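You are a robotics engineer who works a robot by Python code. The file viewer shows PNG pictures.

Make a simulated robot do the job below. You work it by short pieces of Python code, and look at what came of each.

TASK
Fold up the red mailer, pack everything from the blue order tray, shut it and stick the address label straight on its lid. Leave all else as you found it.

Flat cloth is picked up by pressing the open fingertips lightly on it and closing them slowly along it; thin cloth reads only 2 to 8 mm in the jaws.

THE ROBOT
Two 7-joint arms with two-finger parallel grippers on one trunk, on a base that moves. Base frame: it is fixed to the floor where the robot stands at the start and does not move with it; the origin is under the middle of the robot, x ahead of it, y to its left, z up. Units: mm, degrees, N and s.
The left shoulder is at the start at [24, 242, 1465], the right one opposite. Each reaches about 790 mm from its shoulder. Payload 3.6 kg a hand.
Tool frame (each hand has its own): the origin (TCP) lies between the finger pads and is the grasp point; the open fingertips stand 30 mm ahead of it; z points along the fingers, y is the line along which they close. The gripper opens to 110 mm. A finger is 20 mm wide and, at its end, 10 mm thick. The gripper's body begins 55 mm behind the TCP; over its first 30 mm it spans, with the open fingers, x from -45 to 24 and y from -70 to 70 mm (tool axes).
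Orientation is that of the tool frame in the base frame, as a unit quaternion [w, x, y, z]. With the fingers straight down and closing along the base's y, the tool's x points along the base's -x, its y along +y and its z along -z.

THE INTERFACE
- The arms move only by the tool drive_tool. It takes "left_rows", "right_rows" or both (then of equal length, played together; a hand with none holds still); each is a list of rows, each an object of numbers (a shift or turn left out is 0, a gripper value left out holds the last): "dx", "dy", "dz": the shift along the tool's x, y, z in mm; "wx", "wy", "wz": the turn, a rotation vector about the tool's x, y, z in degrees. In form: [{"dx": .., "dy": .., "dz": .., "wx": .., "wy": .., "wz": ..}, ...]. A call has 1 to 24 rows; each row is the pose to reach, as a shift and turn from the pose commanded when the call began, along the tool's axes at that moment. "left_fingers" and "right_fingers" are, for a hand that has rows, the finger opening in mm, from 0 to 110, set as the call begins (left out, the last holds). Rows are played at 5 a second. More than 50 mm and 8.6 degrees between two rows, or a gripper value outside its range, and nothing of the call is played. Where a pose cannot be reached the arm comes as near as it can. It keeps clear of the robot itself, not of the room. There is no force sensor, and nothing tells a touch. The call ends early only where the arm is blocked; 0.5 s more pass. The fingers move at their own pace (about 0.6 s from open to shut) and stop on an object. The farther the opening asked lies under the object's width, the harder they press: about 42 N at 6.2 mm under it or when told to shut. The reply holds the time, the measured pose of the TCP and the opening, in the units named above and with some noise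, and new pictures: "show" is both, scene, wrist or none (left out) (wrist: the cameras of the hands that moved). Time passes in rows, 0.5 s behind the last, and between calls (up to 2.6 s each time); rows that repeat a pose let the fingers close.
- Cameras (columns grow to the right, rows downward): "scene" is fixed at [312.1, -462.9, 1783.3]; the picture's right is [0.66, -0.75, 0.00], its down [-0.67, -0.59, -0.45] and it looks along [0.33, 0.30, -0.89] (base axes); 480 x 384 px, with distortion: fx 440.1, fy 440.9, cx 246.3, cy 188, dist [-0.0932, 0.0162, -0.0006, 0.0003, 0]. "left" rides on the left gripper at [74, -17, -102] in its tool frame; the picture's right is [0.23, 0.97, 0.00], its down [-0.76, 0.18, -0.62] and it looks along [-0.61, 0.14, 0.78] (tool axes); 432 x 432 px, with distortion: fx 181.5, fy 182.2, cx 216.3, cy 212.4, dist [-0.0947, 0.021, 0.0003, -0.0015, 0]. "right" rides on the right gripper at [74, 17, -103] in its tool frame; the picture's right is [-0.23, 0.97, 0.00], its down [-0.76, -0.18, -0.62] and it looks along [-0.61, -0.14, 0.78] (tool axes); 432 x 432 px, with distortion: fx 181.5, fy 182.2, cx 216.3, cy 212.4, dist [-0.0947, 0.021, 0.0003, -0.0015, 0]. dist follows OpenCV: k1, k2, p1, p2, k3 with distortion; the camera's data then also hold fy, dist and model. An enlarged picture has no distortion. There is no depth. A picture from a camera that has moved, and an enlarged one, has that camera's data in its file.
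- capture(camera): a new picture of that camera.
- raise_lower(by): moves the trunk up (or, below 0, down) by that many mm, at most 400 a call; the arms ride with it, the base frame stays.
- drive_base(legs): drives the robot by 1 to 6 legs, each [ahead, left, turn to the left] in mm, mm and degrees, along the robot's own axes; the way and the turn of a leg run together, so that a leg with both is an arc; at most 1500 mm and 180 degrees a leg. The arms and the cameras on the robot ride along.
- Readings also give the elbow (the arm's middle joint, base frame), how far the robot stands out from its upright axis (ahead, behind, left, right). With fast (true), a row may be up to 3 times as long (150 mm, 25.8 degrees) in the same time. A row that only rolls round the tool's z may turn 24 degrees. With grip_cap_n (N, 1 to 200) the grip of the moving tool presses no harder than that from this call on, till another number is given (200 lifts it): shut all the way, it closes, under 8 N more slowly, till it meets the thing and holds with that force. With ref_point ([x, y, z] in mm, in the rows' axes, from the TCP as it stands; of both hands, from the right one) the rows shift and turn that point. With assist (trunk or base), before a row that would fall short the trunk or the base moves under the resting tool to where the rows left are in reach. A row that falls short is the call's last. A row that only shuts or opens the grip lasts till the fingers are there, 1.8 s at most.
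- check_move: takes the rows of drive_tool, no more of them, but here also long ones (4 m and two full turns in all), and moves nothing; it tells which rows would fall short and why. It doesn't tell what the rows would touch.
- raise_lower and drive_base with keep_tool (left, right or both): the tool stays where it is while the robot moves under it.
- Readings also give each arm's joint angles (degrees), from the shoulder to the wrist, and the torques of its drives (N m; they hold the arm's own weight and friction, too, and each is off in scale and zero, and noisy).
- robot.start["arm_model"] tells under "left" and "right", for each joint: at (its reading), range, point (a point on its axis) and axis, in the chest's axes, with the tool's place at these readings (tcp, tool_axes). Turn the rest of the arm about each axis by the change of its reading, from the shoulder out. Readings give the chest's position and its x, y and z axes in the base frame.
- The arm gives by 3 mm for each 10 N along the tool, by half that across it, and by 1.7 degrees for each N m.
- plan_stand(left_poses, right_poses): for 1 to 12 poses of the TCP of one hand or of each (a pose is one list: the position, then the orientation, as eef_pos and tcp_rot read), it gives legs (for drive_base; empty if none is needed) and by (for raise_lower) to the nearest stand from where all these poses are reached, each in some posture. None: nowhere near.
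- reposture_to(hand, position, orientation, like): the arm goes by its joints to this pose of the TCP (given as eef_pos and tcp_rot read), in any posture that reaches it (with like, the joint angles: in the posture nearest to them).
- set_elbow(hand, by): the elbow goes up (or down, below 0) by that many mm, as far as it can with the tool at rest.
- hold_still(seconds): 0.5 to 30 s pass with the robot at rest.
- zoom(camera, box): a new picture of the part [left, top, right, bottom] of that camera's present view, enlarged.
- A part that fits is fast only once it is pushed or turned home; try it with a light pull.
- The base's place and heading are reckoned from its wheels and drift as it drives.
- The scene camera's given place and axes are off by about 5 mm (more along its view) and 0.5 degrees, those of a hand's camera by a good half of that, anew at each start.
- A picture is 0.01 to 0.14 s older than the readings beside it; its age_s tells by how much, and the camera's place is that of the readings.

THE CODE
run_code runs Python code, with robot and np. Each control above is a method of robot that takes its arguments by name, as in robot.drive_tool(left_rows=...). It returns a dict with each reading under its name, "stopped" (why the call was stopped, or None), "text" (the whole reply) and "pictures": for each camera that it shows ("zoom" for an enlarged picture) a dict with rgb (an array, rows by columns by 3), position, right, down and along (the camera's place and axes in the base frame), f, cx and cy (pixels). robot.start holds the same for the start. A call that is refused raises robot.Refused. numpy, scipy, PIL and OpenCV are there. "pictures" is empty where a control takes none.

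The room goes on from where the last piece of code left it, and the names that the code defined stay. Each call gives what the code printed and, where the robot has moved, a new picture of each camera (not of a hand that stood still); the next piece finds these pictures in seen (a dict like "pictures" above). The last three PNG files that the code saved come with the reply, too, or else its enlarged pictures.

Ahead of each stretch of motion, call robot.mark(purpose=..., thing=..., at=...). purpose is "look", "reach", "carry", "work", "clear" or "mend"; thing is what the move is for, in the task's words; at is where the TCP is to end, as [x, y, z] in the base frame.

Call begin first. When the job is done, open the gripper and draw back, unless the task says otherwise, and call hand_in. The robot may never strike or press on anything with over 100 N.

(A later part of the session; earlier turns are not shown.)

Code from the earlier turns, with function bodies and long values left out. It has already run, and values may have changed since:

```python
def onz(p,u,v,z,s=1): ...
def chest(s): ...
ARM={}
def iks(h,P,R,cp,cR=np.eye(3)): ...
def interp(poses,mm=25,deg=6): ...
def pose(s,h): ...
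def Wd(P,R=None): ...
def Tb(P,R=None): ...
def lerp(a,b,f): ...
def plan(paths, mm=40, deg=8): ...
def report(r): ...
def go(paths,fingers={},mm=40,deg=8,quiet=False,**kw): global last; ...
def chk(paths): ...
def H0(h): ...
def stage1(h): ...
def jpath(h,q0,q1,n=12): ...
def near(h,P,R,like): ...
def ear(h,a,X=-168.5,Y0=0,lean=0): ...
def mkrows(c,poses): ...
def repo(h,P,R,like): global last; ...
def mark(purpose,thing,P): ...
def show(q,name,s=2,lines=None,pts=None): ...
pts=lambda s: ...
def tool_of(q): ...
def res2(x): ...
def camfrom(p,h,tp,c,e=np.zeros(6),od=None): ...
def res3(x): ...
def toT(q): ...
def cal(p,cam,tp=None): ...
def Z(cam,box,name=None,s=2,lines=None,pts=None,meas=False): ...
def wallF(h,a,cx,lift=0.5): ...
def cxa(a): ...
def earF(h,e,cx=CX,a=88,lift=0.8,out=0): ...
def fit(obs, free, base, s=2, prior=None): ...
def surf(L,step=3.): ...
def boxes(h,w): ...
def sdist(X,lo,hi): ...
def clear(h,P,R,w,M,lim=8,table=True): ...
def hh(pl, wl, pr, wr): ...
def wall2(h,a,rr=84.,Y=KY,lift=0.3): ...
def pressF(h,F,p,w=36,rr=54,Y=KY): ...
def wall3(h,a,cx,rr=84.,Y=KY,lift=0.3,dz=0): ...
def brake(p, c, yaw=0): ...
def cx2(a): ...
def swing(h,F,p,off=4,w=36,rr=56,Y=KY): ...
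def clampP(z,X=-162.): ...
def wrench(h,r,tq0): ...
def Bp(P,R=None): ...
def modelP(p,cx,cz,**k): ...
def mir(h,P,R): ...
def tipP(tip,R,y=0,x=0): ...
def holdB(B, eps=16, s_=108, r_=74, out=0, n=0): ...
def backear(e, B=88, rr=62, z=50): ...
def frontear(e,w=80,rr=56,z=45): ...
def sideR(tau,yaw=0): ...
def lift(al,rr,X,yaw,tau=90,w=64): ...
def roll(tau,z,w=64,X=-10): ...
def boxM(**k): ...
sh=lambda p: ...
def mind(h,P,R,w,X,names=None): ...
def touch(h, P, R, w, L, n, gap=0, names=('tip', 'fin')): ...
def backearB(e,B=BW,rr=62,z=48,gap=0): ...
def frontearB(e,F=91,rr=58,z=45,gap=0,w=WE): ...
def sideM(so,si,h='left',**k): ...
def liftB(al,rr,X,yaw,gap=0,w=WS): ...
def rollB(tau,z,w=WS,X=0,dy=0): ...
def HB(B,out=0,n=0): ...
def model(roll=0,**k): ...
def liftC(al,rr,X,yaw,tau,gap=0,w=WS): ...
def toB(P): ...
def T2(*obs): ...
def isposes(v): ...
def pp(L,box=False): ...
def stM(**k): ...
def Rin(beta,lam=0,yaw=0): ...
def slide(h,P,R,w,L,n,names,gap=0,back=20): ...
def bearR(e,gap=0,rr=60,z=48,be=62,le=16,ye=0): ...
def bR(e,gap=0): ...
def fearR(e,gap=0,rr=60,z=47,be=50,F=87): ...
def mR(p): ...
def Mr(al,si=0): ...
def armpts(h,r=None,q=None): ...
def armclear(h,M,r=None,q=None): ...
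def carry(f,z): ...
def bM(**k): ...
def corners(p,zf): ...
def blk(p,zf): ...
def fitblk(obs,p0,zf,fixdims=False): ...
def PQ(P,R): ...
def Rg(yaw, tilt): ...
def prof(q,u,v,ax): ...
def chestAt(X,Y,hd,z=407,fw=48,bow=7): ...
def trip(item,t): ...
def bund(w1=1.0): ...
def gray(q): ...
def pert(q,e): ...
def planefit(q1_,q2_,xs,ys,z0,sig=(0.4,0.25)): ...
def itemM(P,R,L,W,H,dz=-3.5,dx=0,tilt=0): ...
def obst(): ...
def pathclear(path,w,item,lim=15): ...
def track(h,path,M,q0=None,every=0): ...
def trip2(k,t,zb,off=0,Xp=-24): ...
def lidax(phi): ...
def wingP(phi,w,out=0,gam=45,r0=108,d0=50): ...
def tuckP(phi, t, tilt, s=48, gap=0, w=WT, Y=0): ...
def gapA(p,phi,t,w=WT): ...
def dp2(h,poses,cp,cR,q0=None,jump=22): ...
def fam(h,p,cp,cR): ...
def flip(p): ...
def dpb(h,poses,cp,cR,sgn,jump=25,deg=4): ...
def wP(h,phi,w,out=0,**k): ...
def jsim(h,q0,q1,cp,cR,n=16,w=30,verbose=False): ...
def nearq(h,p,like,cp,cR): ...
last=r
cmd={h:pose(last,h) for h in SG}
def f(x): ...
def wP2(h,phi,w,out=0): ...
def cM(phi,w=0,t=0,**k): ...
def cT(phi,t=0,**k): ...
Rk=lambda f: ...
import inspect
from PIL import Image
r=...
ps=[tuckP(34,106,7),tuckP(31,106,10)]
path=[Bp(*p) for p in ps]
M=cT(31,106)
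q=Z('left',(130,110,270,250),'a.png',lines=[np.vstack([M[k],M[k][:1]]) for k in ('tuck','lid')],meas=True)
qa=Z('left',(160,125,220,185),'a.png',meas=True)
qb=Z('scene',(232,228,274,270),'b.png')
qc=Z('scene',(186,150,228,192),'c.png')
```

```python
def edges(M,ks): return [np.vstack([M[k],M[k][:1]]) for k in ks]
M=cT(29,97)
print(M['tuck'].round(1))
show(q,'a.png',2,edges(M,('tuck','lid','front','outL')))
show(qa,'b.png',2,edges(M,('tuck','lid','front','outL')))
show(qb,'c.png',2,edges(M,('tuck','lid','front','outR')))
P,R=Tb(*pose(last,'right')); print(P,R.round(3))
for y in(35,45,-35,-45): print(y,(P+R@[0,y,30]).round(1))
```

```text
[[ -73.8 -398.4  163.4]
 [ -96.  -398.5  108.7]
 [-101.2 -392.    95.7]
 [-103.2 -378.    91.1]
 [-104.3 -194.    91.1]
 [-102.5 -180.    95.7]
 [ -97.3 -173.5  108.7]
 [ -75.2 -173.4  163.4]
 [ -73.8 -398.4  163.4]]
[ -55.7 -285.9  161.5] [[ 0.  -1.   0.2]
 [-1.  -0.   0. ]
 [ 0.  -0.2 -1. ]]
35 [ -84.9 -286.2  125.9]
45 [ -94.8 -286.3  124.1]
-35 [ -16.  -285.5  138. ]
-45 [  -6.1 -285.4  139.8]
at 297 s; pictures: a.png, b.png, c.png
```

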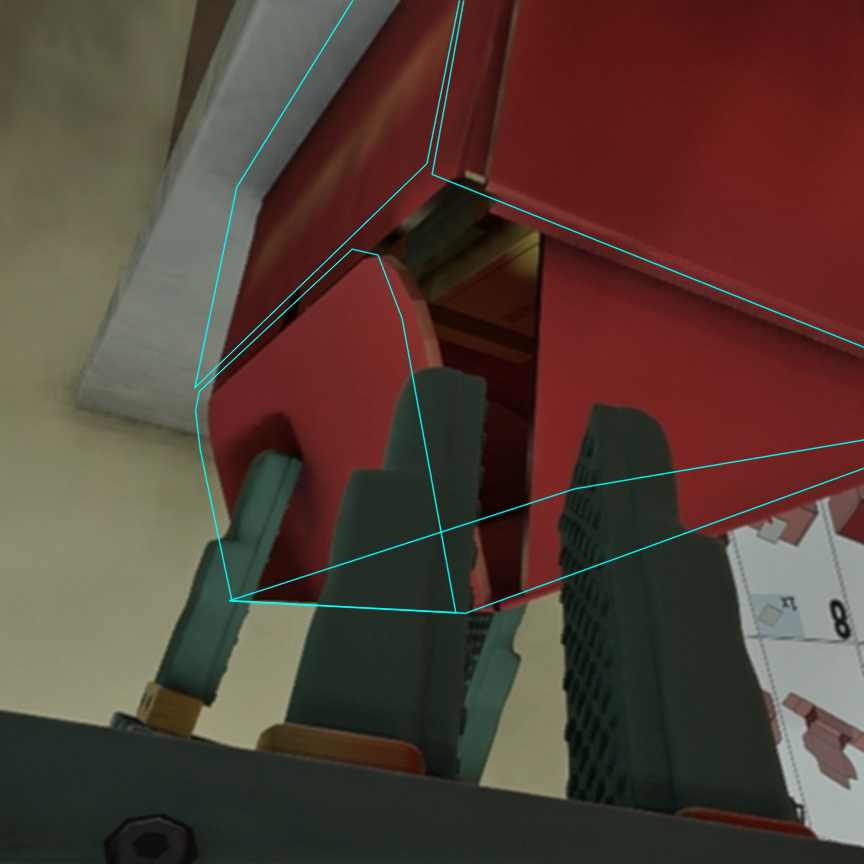

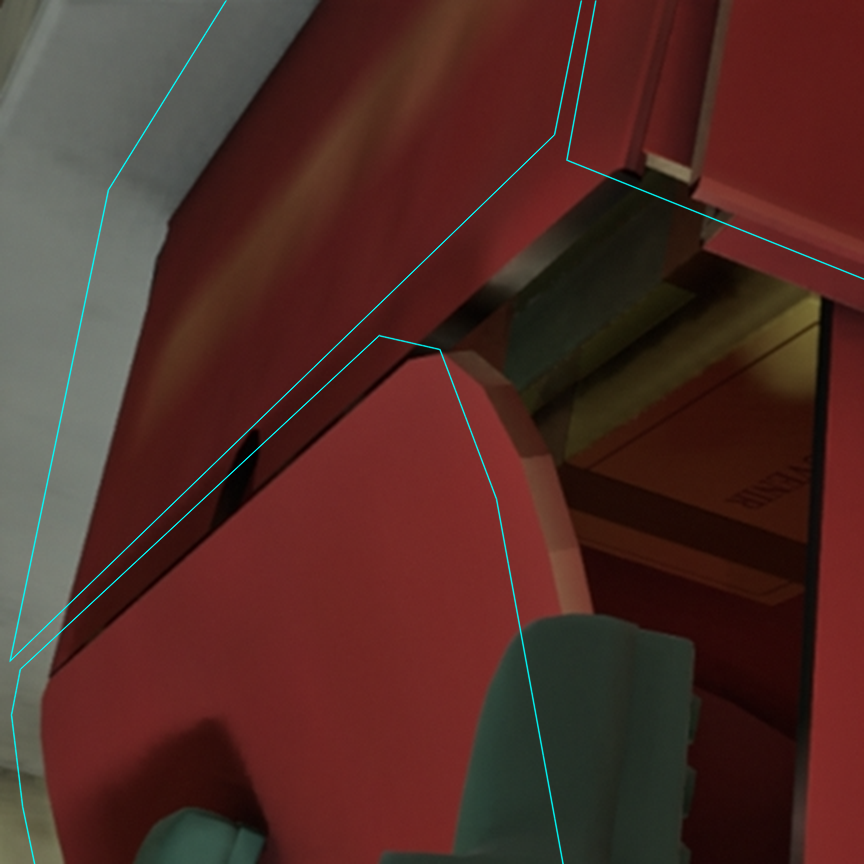

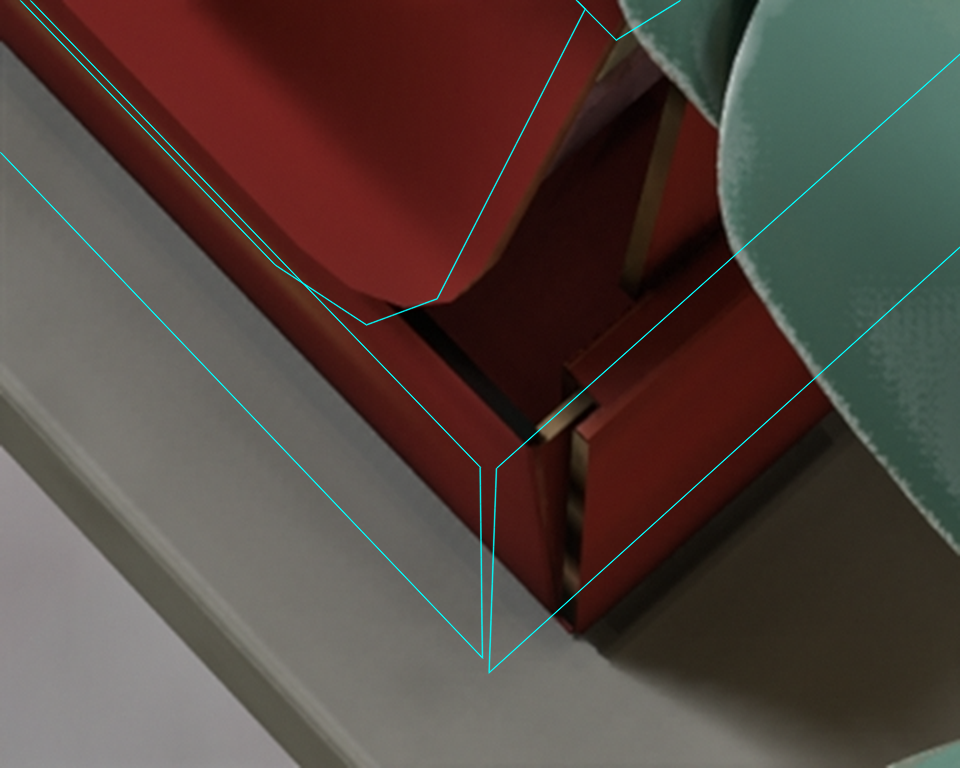

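```python
M=cM(29,89,97)
for k in ('front','back','outL','outR','inL','lid'): print(k,M[k].round(1).tolist())
print('R top front',onz(qb,588,440,86.5,2).round(1),'R bottom front',onz(qb,578,632,0,2).round(1),'front top R',onz(qb,531,441,83.4,2).round(1))
print('L top front',onz(qa,697,190,86.5,2).round(1),'front top L',onz(qa,620,170,83.4,2).round(1),'front bottom R',onz(qa,170,222,0,2).round(1))
print('L top front scene',onz(qc,50,443,86.5,2).round(1),'front top L scene',onz(qc,40,490,83.4,2).round(1))
qd=Z('scene',(218,122,258,162),'a.png'); qe=Z('scene',(272,182,312,222),'b.png')
qf=Z('left',(200,55,330,185),'c.png',meas=True)
```

```text
front [[-84.3, -125.0, 1.2], [-85.7, -125.0, 83.4], [-85.7, 125.0, 83.4], [-84.3, 125.0, 1.2], [-84.3, -125.0, 1.2]]
back [[84.3, -125.0, 1.2], [84.3, -125.0, 83.9], [84.3, 125.0, 83.9], [84.3, 125.0, 1.2], [84.3, -125.0, 1.2]]
outL [[-85.0, 127.0, 1.2], [-85.0, 127.0, 85.9], [85.0, 127.0, 85.9], [85.0, 127.0, 1.2], [-85.0, 127.0, 1.2]]
outR [[-85.0, -127.0, 1.2], [-85.0, -127.0, 85.9], [85.0, -127.0, 85.9], [85.0, -127.0, 1.2], [-85.0, -127.0, 1.2]]
inL [[-80.8, 121.3, 85.9], [-78.0, 121.3, 4.3], [-60.0, 121.3, 4.3], [-59.0, 121.3, 1.3], [-30.0, 121.3, 1.3], [-29.0, 121.3, 4.3], [29.0, 121.3, 4.3], [30.0, 121.3, 1.3], [59.0, 121.3, 1.3], [60.0, 121.3, 4.3], [78.0, 121.3, 4.3], [80.8, 121.3, 85.9], [-80.8, 121.3, 85.9]]
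lid [[84.3, -117.5, 83.9], [-59.1, -117.5, 163.4], [-59.1, 117.5, 163.4], [84.3, 117.5, 83.9], [84.3, -117.5, 83.9]]
R top front [ -89.4 -418.    86.5] R bottom front [ -87.4 -416.7    0. ] front top R [ -93.8 -412.9   83.4]
L top front [ -91.9 -154.2   86.5] front top L [ -95.5 -162.4   83.4] front bottom R [ -86.8 -418.3    0. ]
L top front scene [ -90.7 -159.5   86.5] front top L scene [ -95.2 -162.4   83.4]
at 297 s; pictures: a.png, b.png, c.png
```

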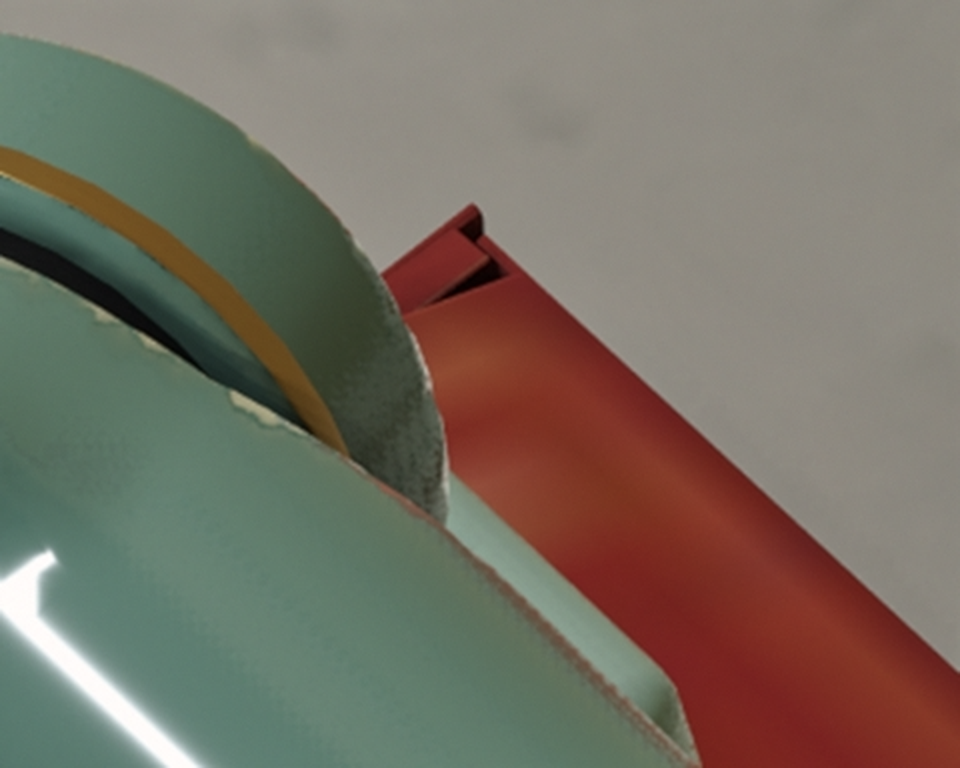

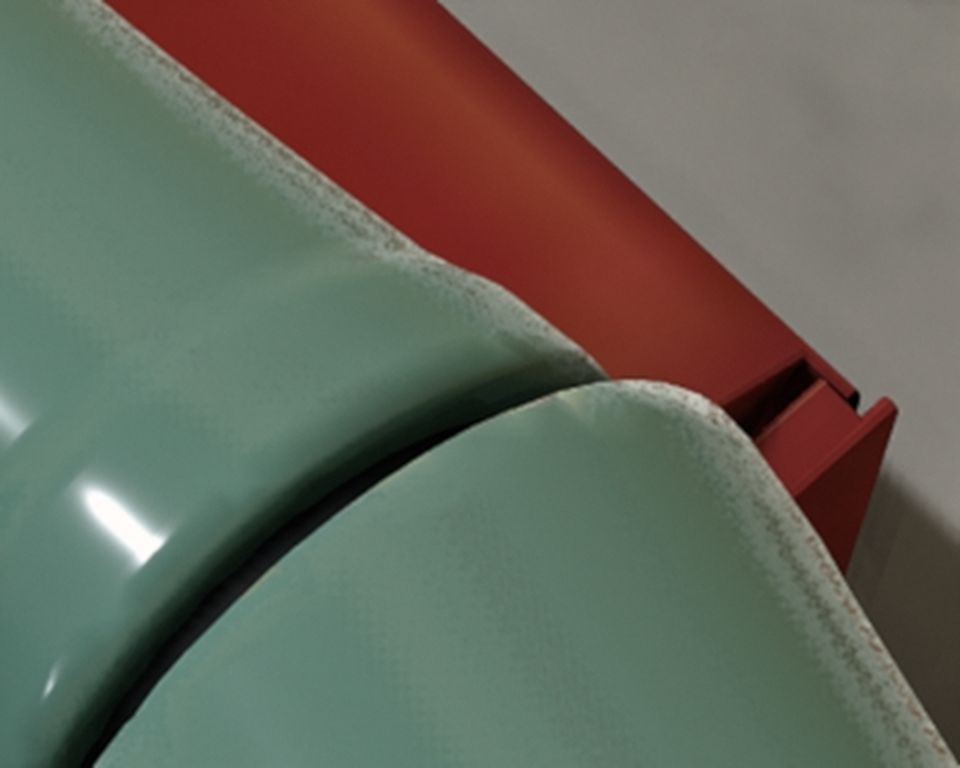

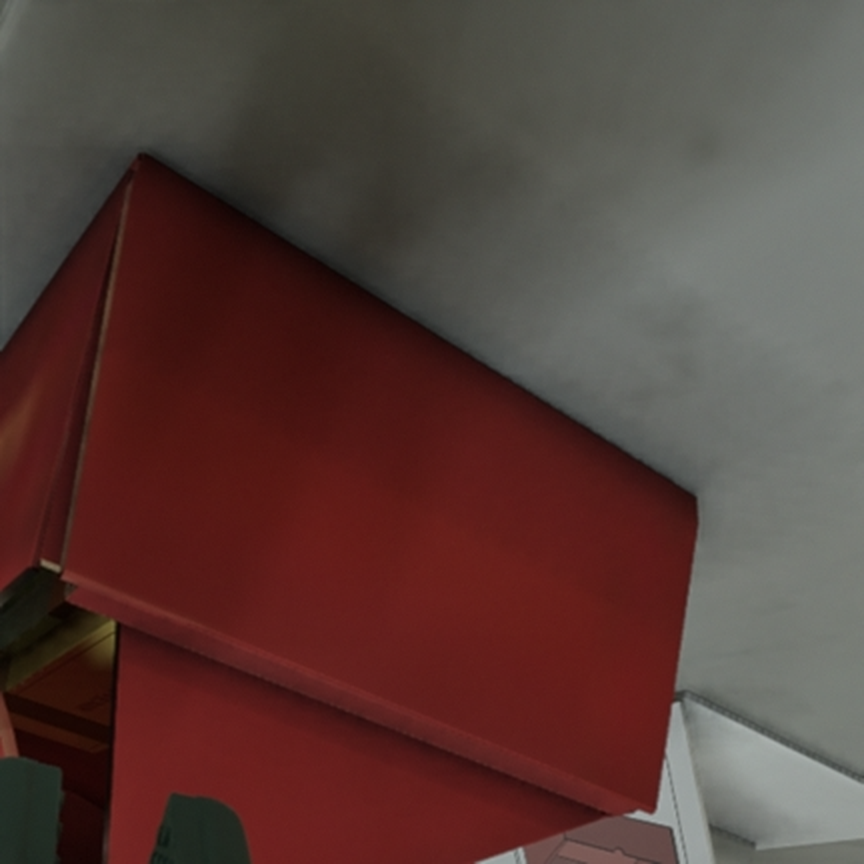

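```python
print('L rear top',onz(qd,476,205,87,2).round(1),'back top L',onz(qd,484,235,85,2).round(1))
print('R rear top',onz(qe,897,410,87,2).round(1),'back top R',onz(qe,858,394,85,2).round(1))
print('left cam: L front bottom',onz(qf,141,153,0,2).round(1),'L rear bottom',onz(qf,697,497,0,2).round(1),'L rear top',onz(qf,655,810,87,2).round(1),'L front top',onz(qf,63,577,87,2).round(1))
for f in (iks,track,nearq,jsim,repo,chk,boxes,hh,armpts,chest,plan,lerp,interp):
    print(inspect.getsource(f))
print(Tb(*cmd['left']))
```

```text
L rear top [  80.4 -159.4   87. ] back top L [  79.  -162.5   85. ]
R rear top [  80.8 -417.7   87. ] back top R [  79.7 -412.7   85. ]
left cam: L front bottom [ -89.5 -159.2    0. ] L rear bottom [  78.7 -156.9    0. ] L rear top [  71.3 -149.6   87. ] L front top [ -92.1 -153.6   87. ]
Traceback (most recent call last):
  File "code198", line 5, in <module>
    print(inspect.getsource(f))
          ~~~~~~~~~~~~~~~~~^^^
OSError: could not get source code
at 297 s; pictures: none, as the robot has not moved
```

```python
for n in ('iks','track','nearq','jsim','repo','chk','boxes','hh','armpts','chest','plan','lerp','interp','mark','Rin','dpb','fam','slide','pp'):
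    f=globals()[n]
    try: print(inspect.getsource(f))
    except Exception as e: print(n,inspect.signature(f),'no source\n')
print(Tb(*cmd['left']))
```

```text
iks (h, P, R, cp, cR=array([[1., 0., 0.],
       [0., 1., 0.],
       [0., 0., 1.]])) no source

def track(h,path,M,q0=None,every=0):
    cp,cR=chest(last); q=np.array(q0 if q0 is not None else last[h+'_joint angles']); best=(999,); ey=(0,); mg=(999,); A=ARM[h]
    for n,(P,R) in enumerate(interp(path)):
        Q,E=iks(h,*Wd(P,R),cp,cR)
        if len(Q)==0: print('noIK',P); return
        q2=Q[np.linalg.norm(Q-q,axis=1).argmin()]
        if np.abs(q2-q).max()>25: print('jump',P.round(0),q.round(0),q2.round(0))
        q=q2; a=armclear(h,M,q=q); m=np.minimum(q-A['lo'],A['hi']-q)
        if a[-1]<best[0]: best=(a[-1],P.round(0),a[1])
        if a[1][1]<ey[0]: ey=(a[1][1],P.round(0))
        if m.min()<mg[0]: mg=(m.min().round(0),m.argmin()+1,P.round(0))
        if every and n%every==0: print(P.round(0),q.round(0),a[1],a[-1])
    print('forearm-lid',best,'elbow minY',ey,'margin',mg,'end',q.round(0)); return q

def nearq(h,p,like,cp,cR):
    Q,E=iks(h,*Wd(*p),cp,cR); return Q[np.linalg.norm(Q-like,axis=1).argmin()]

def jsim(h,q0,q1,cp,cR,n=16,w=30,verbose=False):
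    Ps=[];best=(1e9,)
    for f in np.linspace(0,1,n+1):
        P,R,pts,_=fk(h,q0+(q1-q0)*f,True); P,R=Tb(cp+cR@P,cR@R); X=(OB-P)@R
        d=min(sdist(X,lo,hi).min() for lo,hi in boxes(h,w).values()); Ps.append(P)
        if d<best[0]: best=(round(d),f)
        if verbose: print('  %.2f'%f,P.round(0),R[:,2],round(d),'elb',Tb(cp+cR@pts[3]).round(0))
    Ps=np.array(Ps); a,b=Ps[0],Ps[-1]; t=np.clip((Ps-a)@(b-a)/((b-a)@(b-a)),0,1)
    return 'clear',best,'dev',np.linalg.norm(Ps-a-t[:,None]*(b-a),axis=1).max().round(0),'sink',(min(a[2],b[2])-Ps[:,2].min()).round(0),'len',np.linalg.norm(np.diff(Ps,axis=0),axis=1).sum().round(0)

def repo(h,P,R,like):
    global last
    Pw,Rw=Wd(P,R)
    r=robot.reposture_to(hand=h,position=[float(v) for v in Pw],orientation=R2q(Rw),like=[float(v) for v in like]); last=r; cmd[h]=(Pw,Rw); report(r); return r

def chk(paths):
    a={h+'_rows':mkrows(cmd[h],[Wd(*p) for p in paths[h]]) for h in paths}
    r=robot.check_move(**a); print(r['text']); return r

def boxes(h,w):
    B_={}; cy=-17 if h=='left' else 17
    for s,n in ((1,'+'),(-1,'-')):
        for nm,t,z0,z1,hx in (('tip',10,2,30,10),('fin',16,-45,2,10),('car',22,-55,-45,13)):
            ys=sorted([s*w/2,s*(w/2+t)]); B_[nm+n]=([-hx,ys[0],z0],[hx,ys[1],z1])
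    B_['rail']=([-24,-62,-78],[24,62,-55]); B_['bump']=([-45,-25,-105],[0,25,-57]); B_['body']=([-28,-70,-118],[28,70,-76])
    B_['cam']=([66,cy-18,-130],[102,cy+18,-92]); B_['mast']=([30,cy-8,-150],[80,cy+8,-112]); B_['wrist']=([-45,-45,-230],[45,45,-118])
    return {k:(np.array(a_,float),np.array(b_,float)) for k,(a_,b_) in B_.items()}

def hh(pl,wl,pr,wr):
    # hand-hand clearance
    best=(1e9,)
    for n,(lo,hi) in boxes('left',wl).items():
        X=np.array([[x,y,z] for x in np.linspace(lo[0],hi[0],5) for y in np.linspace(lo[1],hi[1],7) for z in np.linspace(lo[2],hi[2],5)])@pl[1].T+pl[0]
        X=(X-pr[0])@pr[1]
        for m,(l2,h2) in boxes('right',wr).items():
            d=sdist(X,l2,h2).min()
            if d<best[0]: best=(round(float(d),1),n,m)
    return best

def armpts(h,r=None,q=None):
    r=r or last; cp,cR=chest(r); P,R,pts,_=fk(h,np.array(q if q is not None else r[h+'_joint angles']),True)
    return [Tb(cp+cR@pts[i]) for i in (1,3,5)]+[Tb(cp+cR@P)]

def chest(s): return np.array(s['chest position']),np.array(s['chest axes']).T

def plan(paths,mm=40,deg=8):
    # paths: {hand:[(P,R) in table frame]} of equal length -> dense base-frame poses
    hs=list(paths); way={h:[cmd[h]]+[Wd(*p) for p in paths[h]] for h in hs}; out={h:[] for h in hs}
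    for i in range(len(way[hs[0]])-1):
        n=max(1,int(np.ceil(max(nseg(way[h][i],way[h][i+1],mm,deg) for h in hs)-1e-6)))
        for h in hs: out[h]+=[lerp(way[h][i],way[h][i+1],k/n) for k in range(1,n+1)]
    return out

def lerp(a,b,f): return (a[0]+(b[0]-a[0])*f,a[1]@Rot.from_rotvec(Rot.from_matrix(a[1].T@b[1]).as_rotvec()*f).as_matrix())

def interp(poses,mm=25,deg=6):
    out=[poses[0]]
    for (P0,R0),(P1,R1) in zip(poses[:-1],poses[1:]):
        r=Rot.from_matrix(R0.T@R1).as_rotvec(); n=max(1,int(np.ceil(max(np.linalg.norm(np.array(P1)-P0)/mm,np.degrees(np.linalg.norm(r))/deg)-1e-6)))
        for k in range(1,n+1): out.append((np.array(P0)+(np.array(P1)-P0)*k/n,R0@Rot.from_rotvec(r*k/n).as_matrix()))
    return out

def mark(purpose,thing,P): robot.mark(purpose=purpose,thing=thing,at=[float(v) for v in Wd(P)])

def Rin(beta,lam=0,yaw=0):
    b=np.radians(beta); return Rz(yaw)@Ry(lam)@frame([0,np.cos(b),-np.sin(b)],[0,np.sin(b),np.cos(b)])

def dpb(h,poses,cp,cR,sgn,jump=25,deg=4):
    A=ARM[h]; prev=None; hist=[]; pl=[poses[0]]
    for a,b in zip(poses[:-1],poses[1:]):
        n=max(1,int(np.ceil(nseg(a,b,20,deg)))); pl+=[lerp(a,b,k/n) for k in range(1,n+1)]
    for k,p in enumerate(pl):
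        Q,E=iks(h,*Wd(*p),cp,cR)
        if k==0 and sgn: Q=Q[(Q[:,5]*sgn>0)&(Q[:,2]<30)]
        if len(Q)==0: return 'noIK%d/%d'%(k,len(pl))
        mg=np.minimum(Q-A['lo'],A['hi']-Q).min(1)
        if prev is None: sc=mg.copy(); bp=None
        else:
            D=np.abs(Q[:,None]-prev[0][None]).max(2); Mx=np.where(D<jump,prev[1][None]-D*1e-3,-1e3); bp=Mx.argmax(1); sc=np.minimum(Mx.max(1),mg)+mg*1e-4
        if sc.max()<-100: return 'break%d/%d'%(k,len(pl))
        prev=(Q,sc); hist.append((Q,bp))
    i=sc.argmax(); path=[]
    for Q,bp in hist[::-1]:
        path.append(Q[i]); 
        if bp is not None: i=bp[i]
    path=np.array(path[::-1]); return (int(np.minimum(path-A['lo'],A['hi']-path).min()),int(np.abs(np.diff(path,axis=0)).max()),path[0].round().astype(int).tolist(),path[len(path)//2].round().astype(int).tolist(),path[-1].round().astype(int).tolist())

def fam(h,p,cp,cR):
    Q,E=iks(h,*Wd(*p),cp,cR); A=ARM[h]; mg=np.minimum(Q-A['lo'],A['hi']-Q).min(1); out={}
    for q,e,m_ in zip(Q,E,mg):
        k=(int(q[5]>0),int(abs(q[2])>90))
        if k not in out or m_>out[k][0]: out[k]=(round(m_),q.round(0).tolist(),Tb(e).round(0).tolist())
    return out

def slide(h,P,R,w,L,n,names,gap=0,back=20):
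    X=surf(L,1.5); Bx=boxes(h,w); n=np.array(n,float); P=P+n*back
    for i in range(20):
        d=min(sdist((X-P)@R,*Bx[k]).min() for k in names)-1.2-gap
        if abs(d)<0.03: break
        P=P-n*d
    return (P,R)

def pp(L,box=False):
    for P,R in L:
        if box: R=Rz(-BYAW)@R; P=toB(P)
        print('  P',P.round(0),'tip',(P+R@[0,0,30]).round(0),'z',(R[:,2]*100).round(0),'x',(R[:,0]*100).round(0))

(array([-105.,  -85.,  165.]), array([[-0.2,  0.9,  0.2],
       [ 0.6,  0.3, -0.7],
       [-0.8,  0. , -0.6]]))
at 297 s; pictures: none, as the robot has not moved
```

```python
BX,BY,BYAW=-5.0,-288.3,0.2
Mn=cT(29.3,97,F=87.5)
cp,cR=chest(last); ql=np.array(last['left_joint angles'])
print(Tb(*cmd['left'])[1].round(2))
X=np.vstack([surf(Mn[k],1.5) for k in ('back','lid','outL')])
def stopP(zx,el,Y,z,w=13,gap=0.5):
    zz=np.array([zx,-np.cos(np.radians(el)),-np.sin(np.radians(el))]); zz/=np.linalg.norm(zz)
    yy=np.array([1,0,0.])-zz*zz[0]; yy/=np.linalg.norm(yy); R=np.stack([np.cross(yy,zz),yy,zz],1)
    P,R=tipP([130,Y,z],R); Bx=boxes('left',w)
    for i in range(40):
        ds={k:sdist((X-P)@R,*b).min()-1.2 for k,b in Bx.items()}; d=min(ds.values())-gap
        if abs(d)<0.03: break
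        P=P-np.array([d,0,0])
    k=min(ds,key=ds.get); c=X[sdist((X-P)@R,*Bx[k]).argmin()]
    return (P,R),k,c
for zx in (0,0.1,0.2):
  for el in (30,42,55):
    p,k,c=stopP(zx,el,-205,58)
    Q,E=iks('left',*Wd(*p),cp,cR); A=ARM['left']
    s='noIK'
    if len(Q):
        q_=Q[np.linalg.norm(Q-ql,axis=1).argmin()]; s=(q_.round(0).tolist(),np.minimum(q_-A['lo'],A['hi']-q_).min().round(0))
    print(zx,el,p[0].round(0),k,c.round(0),s,clear('left',*p,13,Mn,lim=10),hh(p,13,Tb(*cmd['right']),70))
```

```text
[[-0.2  0.9  0.2]
 [ 0.6  0.3 -0.7]
 [-0.8  0.  -0.7]]
0 30 [ 104. -179.   73.] fin- [  80. -161.   86.] noIK [('tip-', 'back', 7.0), ('fin-', 'back', 1.1), ('tip-', 'lid', 7.7), ('fin-', 'lid', 1.1), ('fin-', 'eBL', 1.2), ('fin-', 'outL', 0.5), ('fin-', 'inL', 4.7), ('fin-', 'wingL', 3.8)] (134.2, 'tip-', 'tip-')
0 42 [ 104. -183.   78.] fin- [  80. -161.   86.] noIK [('tip-', 'back', 7.0), ('fin-', 'back', 1.1), ('tip-', 'lid', 7.1), ('fin-', 'lid', 1.1), ('fin-', 'eBL', 1.2), ('fin-', 'outL', 0.5), ('fin-', 'inL', 4.7), ('fin-', 'wingL', 3.8)] (126.9, 'rail', 'tip-')
0 55 [ 103. -188.   83.] fin- [  79. -193.   84.] ([83.0, 5.0, -145.0, 32.0, -15.0, 60.0, 62.0], np.float64(2.0)) [('tip-', 'back', 6.4), ('fin-', 'back', 0.5), ('tip-', 'lid', 6.5), ('fin-', 'lid', 0.5), ('fin-', 'eBL', 9.5), ('fin-', 'outL', 8.9), ('fin-', 'inL', 6.3), ('fin-', 'wingL', 3.7)] (110.1, 'rail', 'tip-')
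0.1 30 [ 106. -179.   73.] fin- [  80. -161.   86.] noIK [('tip-', 'back', 9.8), ('fin-', 'back', 1.5), ('fin-', 'lid', 2.1), ('fin-', 'eBL', 1.7), ('fin-', 'outL', 0.5), ('fin-', 'inL', 5.2), ('fin-', 'wingL', 4.7)] (135.5, 'rail', 'tip-')
0.1 42 [ 106. -183.   78.] fin- [  80. -161.   86.] ([78.0, 10.0, -138.0, 33.0, -3.0, 58.0, 48.0], np.float64(9.0)) [('tip-', 'back', 9.7), ('fin-', 'back', 1.5), ('tip-', 'lid', 9.7), ('fin-', 'lid', 2.0), ('fin-', 'eBL', 1.7), ('fin-', 'outL', 0.5), ('fin-', 'inL', 5.1), ('fin-', 'wingL', 4.5)] (121.5, 'rail', 'tip-')
0.1 55 [ 104. -188.   82.] fin- [  79. -174.   84.] ([87.0, 9.0, -143.0, 45.0, -11.0, 44.0, 66.0], np.float64(4.0)) [('tip-', 'back', 7.7), ('fin-', 'back', 0.5), ('tip-', 'lid', 7.7), ('fin-', 'lid', 0.5), ('fin-', 'eBL', 9.4), ('fin-', 'outL', 8.8), ('fin-', 'inL', 5.9), ('fin-', 'wingL', 3.3)] (104.8, 'rail', 'tip-')
0.2 30 [ 109. -180.   73.] fin- [  80. -161.   86.] ([70.0, 12.0, -128.0, 25.0, 2.0, 64.0, 36.0], np.float64(19.0)) [('fin-', 'back', 1.7), ('fin-', 'lid', 3.0), ('fin-', 'eBL', 2.1), ('fin-', 'outL', 0.5), ('fin-', 'inL', 5.6), ('fin-', 'wingL', 5.5)] (129.7, 'rail', 'tip-')
0.2 42 [ 109. -183.   78.] fin- [  80. -161.   86.] ([80.0, 15.0, -132.0, 43.0, -3.0, 44.0, 50.0], np.float64(15.0)) [('fin-', 'back', 1.7), ('fin-', 'lid', 2.8), ('fin-', 'eBL', 2.2), ('fin-', 'outL', 0.5), ('fin-', 'inL', 5.4), ('fin-', 'wingL', 5.3)] (116.4, 'rail', 'tip-')
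0.2 55 [ 105. -188.   82.] fin- [  79. -174.   84.] ([89.0, 11.0, -144.0, 53.0, -4.0, 32.0, 65.0], np.float64(3.0)) [('tip-', 'back', 9.5), ('fin-', 'back', 0.6), ('tip-', 'lid', 9.5), ('fin-', 'lid', 0.6), ('rail', 'lid', 7.5), ('fin-', 'eBL', 9.4), ('fin-', 'outL', 8.8), ('fin-', 'inL', 5.5), ('fin-', 'wingL', 3.0), ('rail', 'wingL', 7.8)] (100.1, 'rail', 'tip-')
at 297 s; pictures: none, as the robot has not moved
```

```python
for w in (13,30):
 for zx in (0.2,0.3):
  for el in (40,47):
    p,k,c=stopP(zx,el,-235,66,w=w)
    Q,E=iks('left',*Wd(*p),cp,cR); A=ARM['left']
    s='noIK'
    if len(Q):
        q_=Q[np.linalg.norm(Q-ql,axis=1).argmin()]; s=(q_.round(0).tolist(),np.minimum(q_-A['lo'],A['hi']-q_).min().round(0))
    print(w,zx,el,p[0].round(0),k,c.round(0),s,[c_ for c_ in clear('left',*p,w,Mn,lim=15) if c_[0][:3] not in('fin','tip')],hh(p,w,Tb(*cmd['right']),70))
```

```text
13 0.2 40 [ 127. -212.   85.] rail [  55. -171.   97.] ([77.0, 8.0, -132.0, 30.0, -2.0, 52.0, 50.0], np.float64(15.0)) [('rail', 'back', 11.3), ('rail', 'lid', 0.5), ('body', 'lid', 14.4), ('rail', 'eBL', 12.4), ('rail', 'outL', 7.3), ('rail', 'inL', 6.5), ('rail', 'wingL', 0.8), ('body', 'wingL', 14.7)] (100.4, 'rail', 'tip-')
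13 0.2 47 [ 120. -215.   88.] rail [  48. -171.  101.] ([83.0, 9.0, -138.0, 42.0, -2.0, 41.0, 58.0], np.float64(9.0)) [('rail', 'lid', 0.6), ('body', 'lid', 13.6), ('rail', 'inL', 14.7), ('rail', 'wingL', 0.9), ('body', 'wingL', 13.9)] (90.0, 'rail', 'tip-')
13 0.3 40 [ 149. -213.   84.] rail [  73. -171.   87.] ([74.0, 4.0, -135.0, 21.0, 3.0, 52.0, 49.0], np.float64(12.0)) [('rail', 'back', 4.3), ('rail', 'lid', 0.5), ('body', 'lid', 11.9), ('rail', 'eBL', 9.0), ('rail', 'outL', 7.1), ('body', 'outL', 11.5), ('rail', 'inL', 3.4), ('rail', 'wingL', 0.5), ('body', 'wingL', 12.2)] (107.5, 'body', 'tip-')
13 0.3 47 [ 135. -215.   87.] rail [  58. -175.   96.] ([82.0, 10.0, -134.0, 42.0, -2.0, 34.0, 60.0], np.float64(13.0)) [('rail', 'back', 14.9), ('rail', 'lid', 1.2), ('body', 'lid', 8.9), ('rail', 'inL', 11.4), ('rail', 'wingL', 1.5), ('body', 'wingL', 9.2)] (91.6, 'body', 'tip-')
30 0.2 40 [ 127. -212.   85.] rail [  55. -171.   97.] ([77.0, 8.0, -132.0, 30.0, -2.0, 52.0, 50.0], np.float64(15.0)) [('car-', 'back', 13.8), ('rail', 'back', 11.3), ('car-', 'lid', 13.1), ('rail', 'lid', 0.5), ('body', 'lid', 14.4), ('rail', 'eBL', 12.4), ('rail', 'outL', 7.3), ('rail', 'inL', 6.5), ('car-', 'wingL', 13.8), ('rail', 'wingL', 0.8), ('body', 'wingL', 14.7)] (100.4, 'rail', 'tip-')
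30 0.2 47 [ 120. -215.   88.] rail [  48. -171.  101.] ([83.0, 9.0, -138.0, 42.0, -2.0, 41.0, 58.0], np.float64(9.0)) [('rail', 'lid', 0.6), ('body', 'lid', 13.6), ('rail', 'inL', 14.7), ('rail', 'wingL', 0.9), ('body', 'wingL', 13.9)] (90.0, 'rail', 'tip-')
30 0.3 40 [ 149. -213.   84.] rail [  73. -171.   87.] ([74.0, 4.0, -135.0, 21.0, 3.0, 52.0, 49.0], np.float64(12.0)) [('rail', 'back', 4.3), ('rail', 'lid', 0.5), ('body', 'lid', 11.9), ('rail', 'eBL', 9.0), ('rail', 'outL', 7.1), ('body', 'outL', 11.5), ('rail', 'inL', 3.4), ('rail', 'wingL', 0.5), ('body', 'wingL', 12.2)] (107.5, 'body', 'tip-')
30 0.3 47 [ 135. -215.   87.] rail [  58. -175.   96.] ([82.0, 10.0, -134.0, 42.0, -2.0, 34.0, 60.0], np.float64(13.0)) [('rail', 'back', 14.9), ('rail', 'lid', 1.2), ('body', 'lid', 8.9), ('rail', 'inL', 11.4), ('rail', 'wingL', 1.5), ('body', 'wingL', 9.2)] (91.6, 'body', 'tip-')
at 297 s; pictures: none, as the robot has not moved
```

```python
for zx,el,Y,z in ((0.15,50,-215,64),(0.15,52,-218,66),(0.12,50,-218,66)):
    p,k,c=stopP(zx,el,Y,z)
    q_=nearq('left',p,ql,cp,cR)
    print(p[0].round(0),k,c.round(0),q_.round(0),np.minimum(q_-A['lo'],A['hi']-q_).min().round(0),clear('left',*p,13,Mn,lim=10))
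pS,k,c=stopP(0.15,50,-215,64,gap=0)
p0=Tb(*cmd['left'])
via1=(np.array([20,-92,150.]),lerp(p0,pS,0.6)[1]); via2=(np.array([112,-135,130.]),pS[1]); via3=(pS[0]+[8,0,0],pS[1])
pathL=[via1,via2,via3]
worst=min((min([c_[2] for c_ in clear('left',*p,13,Mn,lim=60)] or [60]),tuple(p[0].round(0))) for p in interp([p0]+pathL,10,4)); print(worst)
chk({'left':pathL+[pS]})
track('left',[p0]+pathL+[pS],Mn,every=2)
```

```text
[ 104. -196.   87.] fin- [  79. -185.   84.] [  86.   12. -140.   49.   -5.   40.   61.] 7.0 [('tip-', 'back', 7.9), ('fin-', 'back', 0.5), ('tip-', 'lid', 7.9), ('fin-', 'lid', 0.5), ('rail', 'lid', 9.9), ('fin-', 'wingL', 9.1)]
[ 104. -200.   89.] fin- [  79. -191.   84.] [  87.   11. -140.   50.   -9.   38.   66.] 7.0 [('tip-', 'back', 7.3), ('fin-', 'back', 0.5), ('tip-', 'lid', 7.3), ('fin-', 'lid', 0.5), ('rail', 'lid', 9.6), ('rail', 'wingL', 9.9)]
[ 104. -199.   89.] fin- [  79. -190.   84.] [  86.   11. -139.   47.   -8.   43.   62.] 8.0 [('tip-', 'back', 7.2), ('fin-', 'back', 0.5), ('tip-', 'lid', 7.2), ('fin-', 'lid', 0.5)]
(7.8, (np.float64(112.0), np.float64(-196.0), np.float64(87.0)))
every row is in reach
[-105.  -85.  165.] [ 105.   61. -145.  119.   -9.    7.   69.] [-270.  223.  490.] 270.0
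[-63. -87. 160.] [ 102.   56. -139.  110.  -24.   13.   82.] [-246.  207.  484.] 254.0
[-22. -90. 155.] [  98.   51. -133.  100.  -30.   21.   84.] [-224.  188.  476.] 245.0
[ 20. -92. 150.] [  95.   46. -128.   89.  -34.   29.   82.] [-202.  166.  465.] 245.0
[  57. -109.  142.] [  91.   39. -123.   77.  -37.   35.   81.] [-180.  135.  448.] 237.0
[  94. -126.  134.] [  86.   31. -119.   63.  -41.   43.   78.] [-160.   98.  428.] 231.0
[ 112. -155.  116.] [  82.   23. -115.   52.  -44.   47.   76.] [-149.   59.  404.] 207.0
[ 112. -196.   87.] [  76.   16. -111.   44.  -47.   46.   77.] [-148.   21.  376.] 161.0
forearm-lid (np.float64(158.0), array([ 104., -196.,   87.]), array([-149.,   31.,  380.])) elbow minY (0,) margin (np.float64(2.0), np.int64(3), array([-105.,  -85.,  165.])) end [  77.   18. -112.   49.  -48.   44.   80.]
at 297 s; pictures: scene
```

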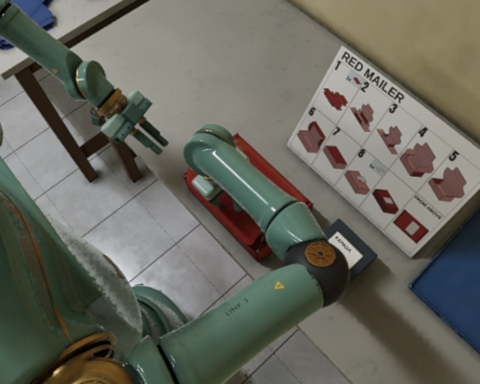

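```python
mark('reach','red mailer (hold its back wall)',pS[0])
go({'left':[via1,via2,via3,(pS[0]+[0.7,0,0],pS[1])]},mm=40)
M=cT(29.3,97,F=87.5)
qa=Z('left',(130,130,290,290),'a.png',meas=True,lines=edges(M,('back','lid')))
qb=Z('scene',(232,228,274,270),'b.png',lines=edges(M,('tuck','front')))
qd=Z('scene',(218,110,278,170),'c.png')
```

```text
rows 10 t 299.6
left [ 104.3 -197.    86.7] err [-0.  -1.1 -0. ] 0.3deg grip 13.4 q [  82.   15. -127.   48.  -26.   41.   70.] tq [24.4  0.5  3.6 -1.5  0.2  0.1  0. ]
right [ -55.8 -286.3  161.3] err [-0.6 -0.6  1.6] 0.2deg grip 70.6 q [  83.   12. -102.   97.   94.  -92.   27.] tq [13.   0.6  3.3 -0.9 -0.8 -0.3 -0.1]
at 300 s; pictures: scene, left, a.png, b.png, c.png
```

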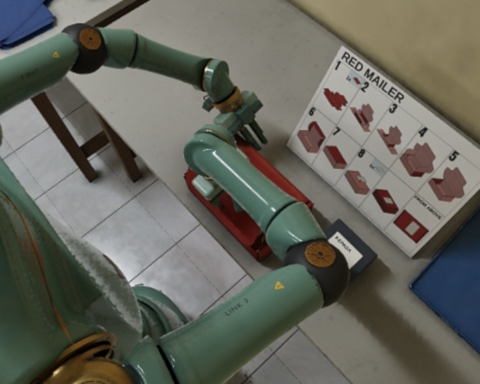

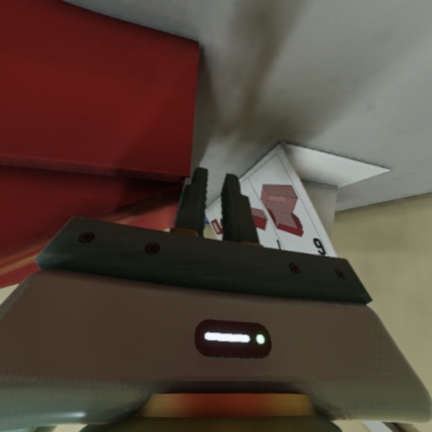

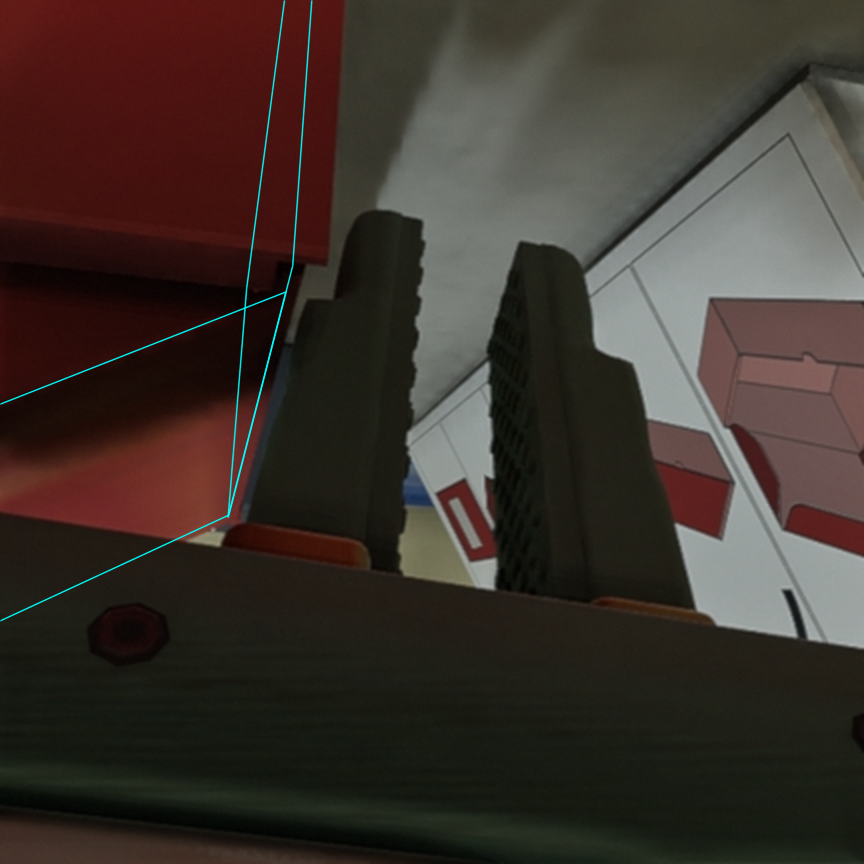

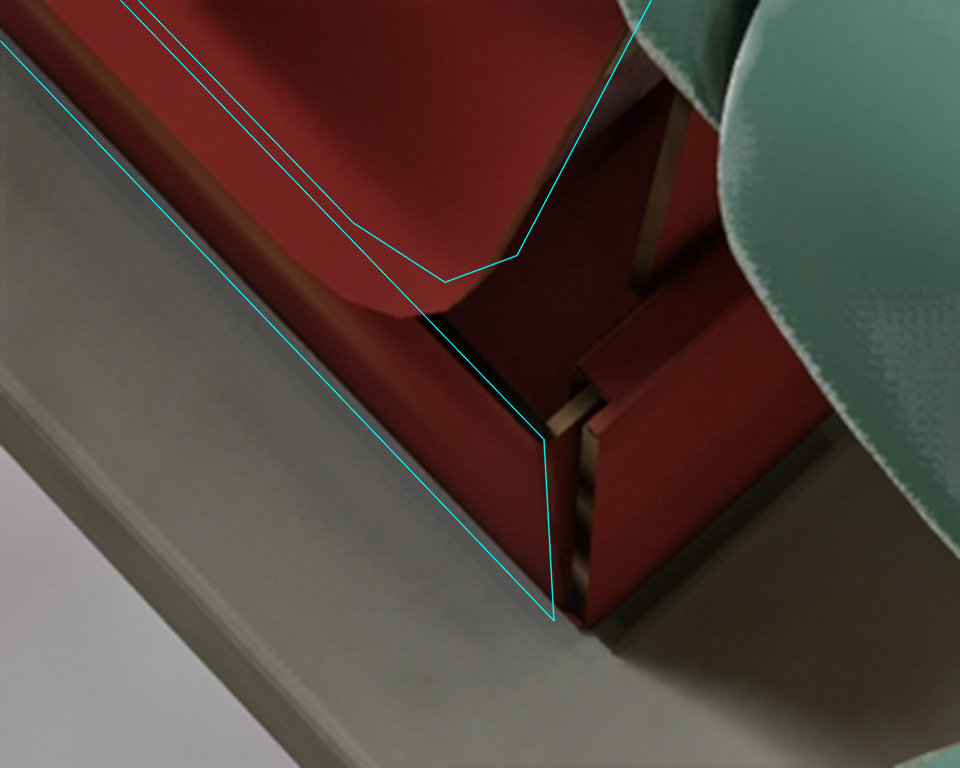

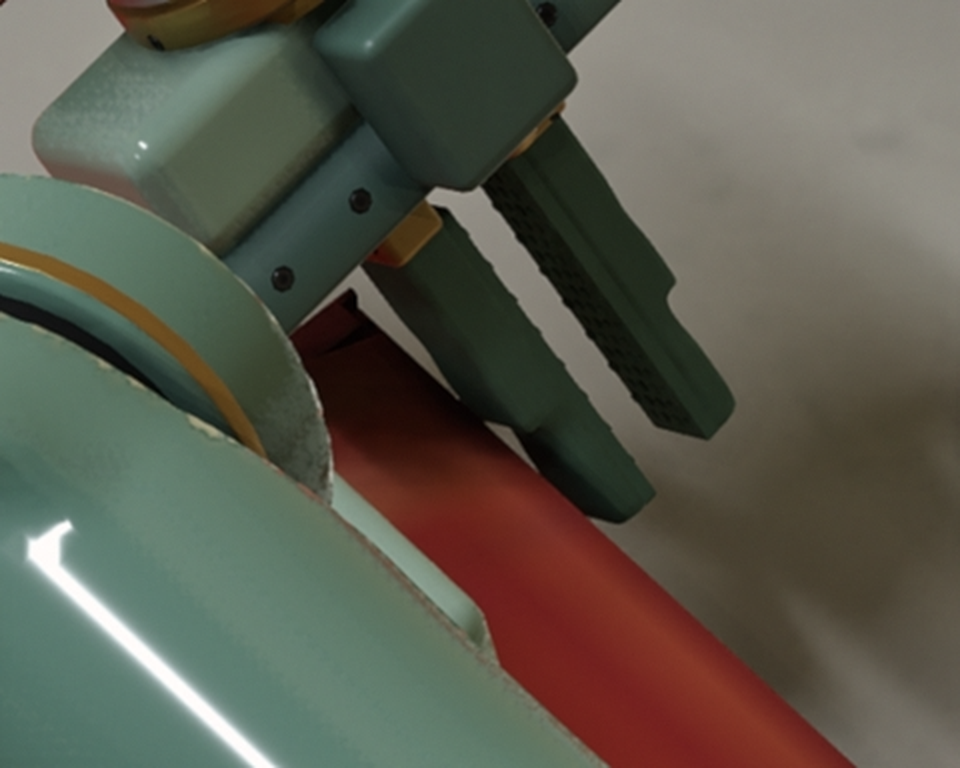

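```python
BX,BY=-4.0,-288.5
M=cT(29.3,93,F=87.5)
qr=Z('right',(20,0,320,300),'a.png',meas=True,lines=edges(M,('tuck','lid','front')))
show(qb,'b.png',2,edges(M,('tuck','front')))
qs=Z('scene',(240,205,280,245),'c.png',lines=edges(M,('tuck','lid','wingR')))
```

```text
at 300 s; pictures: a.png, b.png, c.png
```

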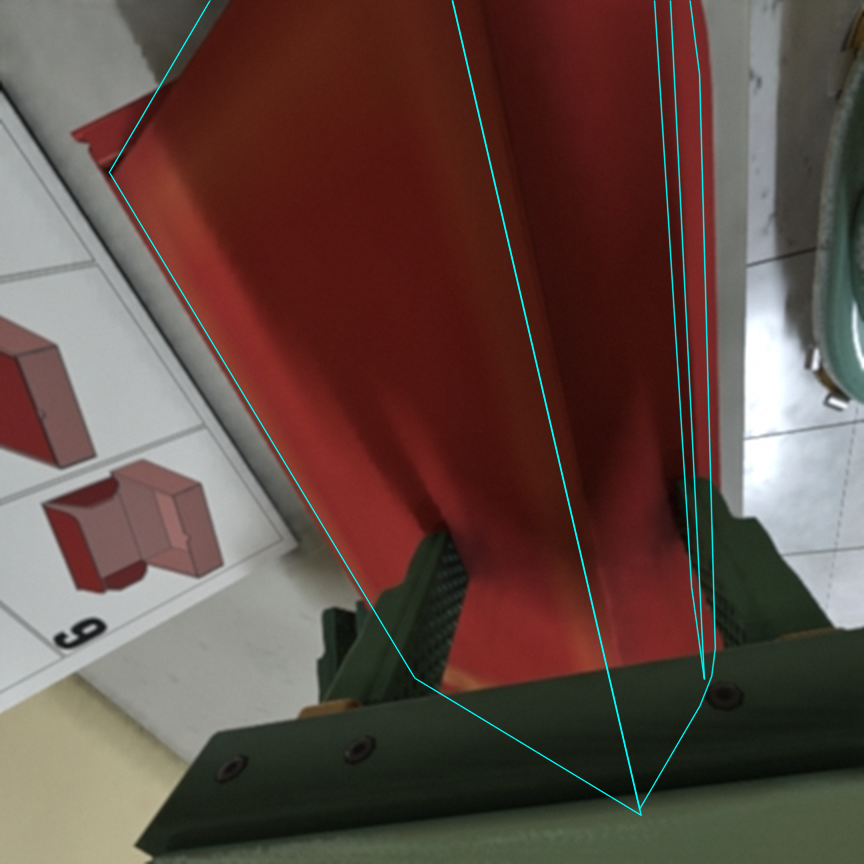

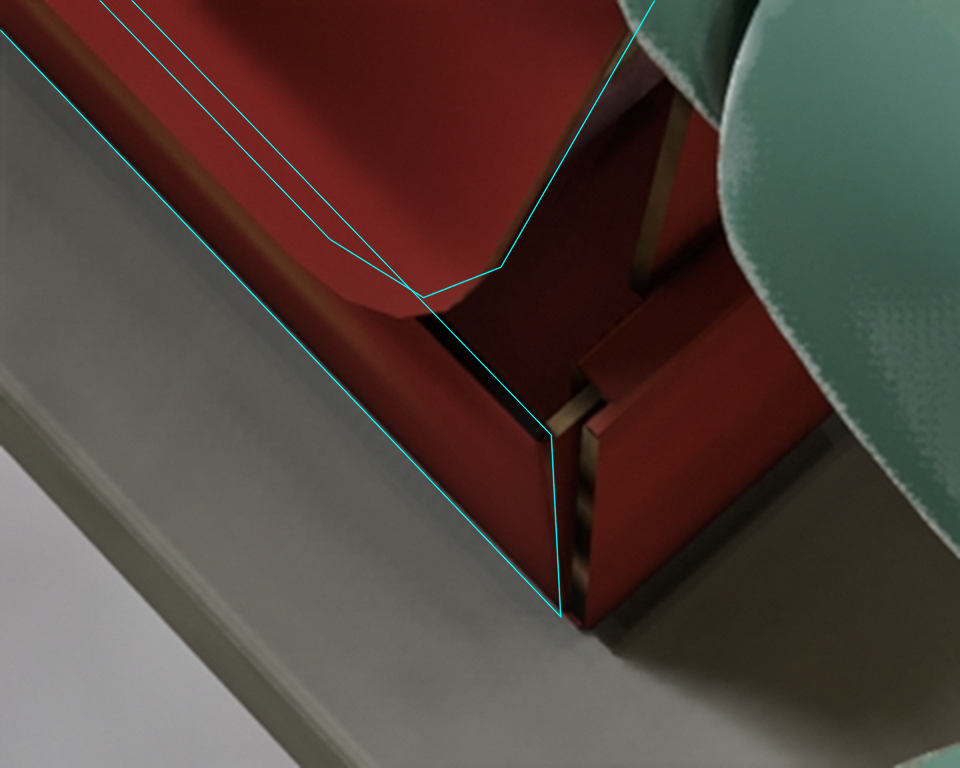

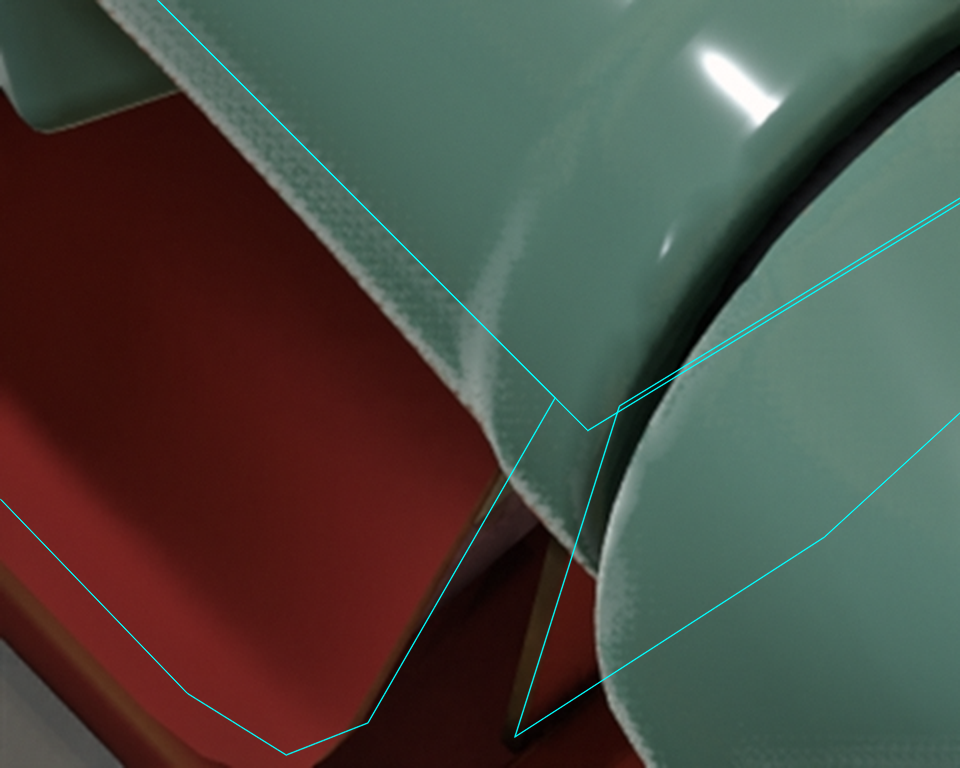

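```python
P,R=Tb(*cmd['right']); print(P)
p1=(P+[14.5,0,5.5],R)
mark('work','red mailer tuck flap',p1[0])
go({'right':[p1]},mm=6)
M=cT(31,105,F=87.5)
qb=Z('scene',(232,222,280,270),'b.png',lines=edges(M,('tuck','front','wingR')))
qr=Z('right',(20,0,320,300),'a.png',meas=True,lines=edges(M,('tuck','lid','front')))
qa=Z('left',(130,130,290,290),'c.png',meas=True,lines=edges(M,('back','lid')))
```

```text
[ -55.2 -285.7  159.7]
rows 3 t 300.5
left [ 104.8 -195.7   88. ] err [0.5 0.2 1.3] 0.2deg grip 13.0 q [  82.   15. -127.   48.  -26.   41.   70.] tq [22.5 -0.   3.  -0.5  0.1  0.4  0.1]
right [ -41.8 -286.4  164.9] err [-1.1 -0.6 -0.3] 0.6deg grip 70.6 q [  84.   12. -101.   94.   96.  -92.   24.] tq [14.8 -0.4  4.1 -1.5 -1.5 -0.3 -0. ]
at 301 s; pictures: scene, right, b.png, a.png, c.png
```

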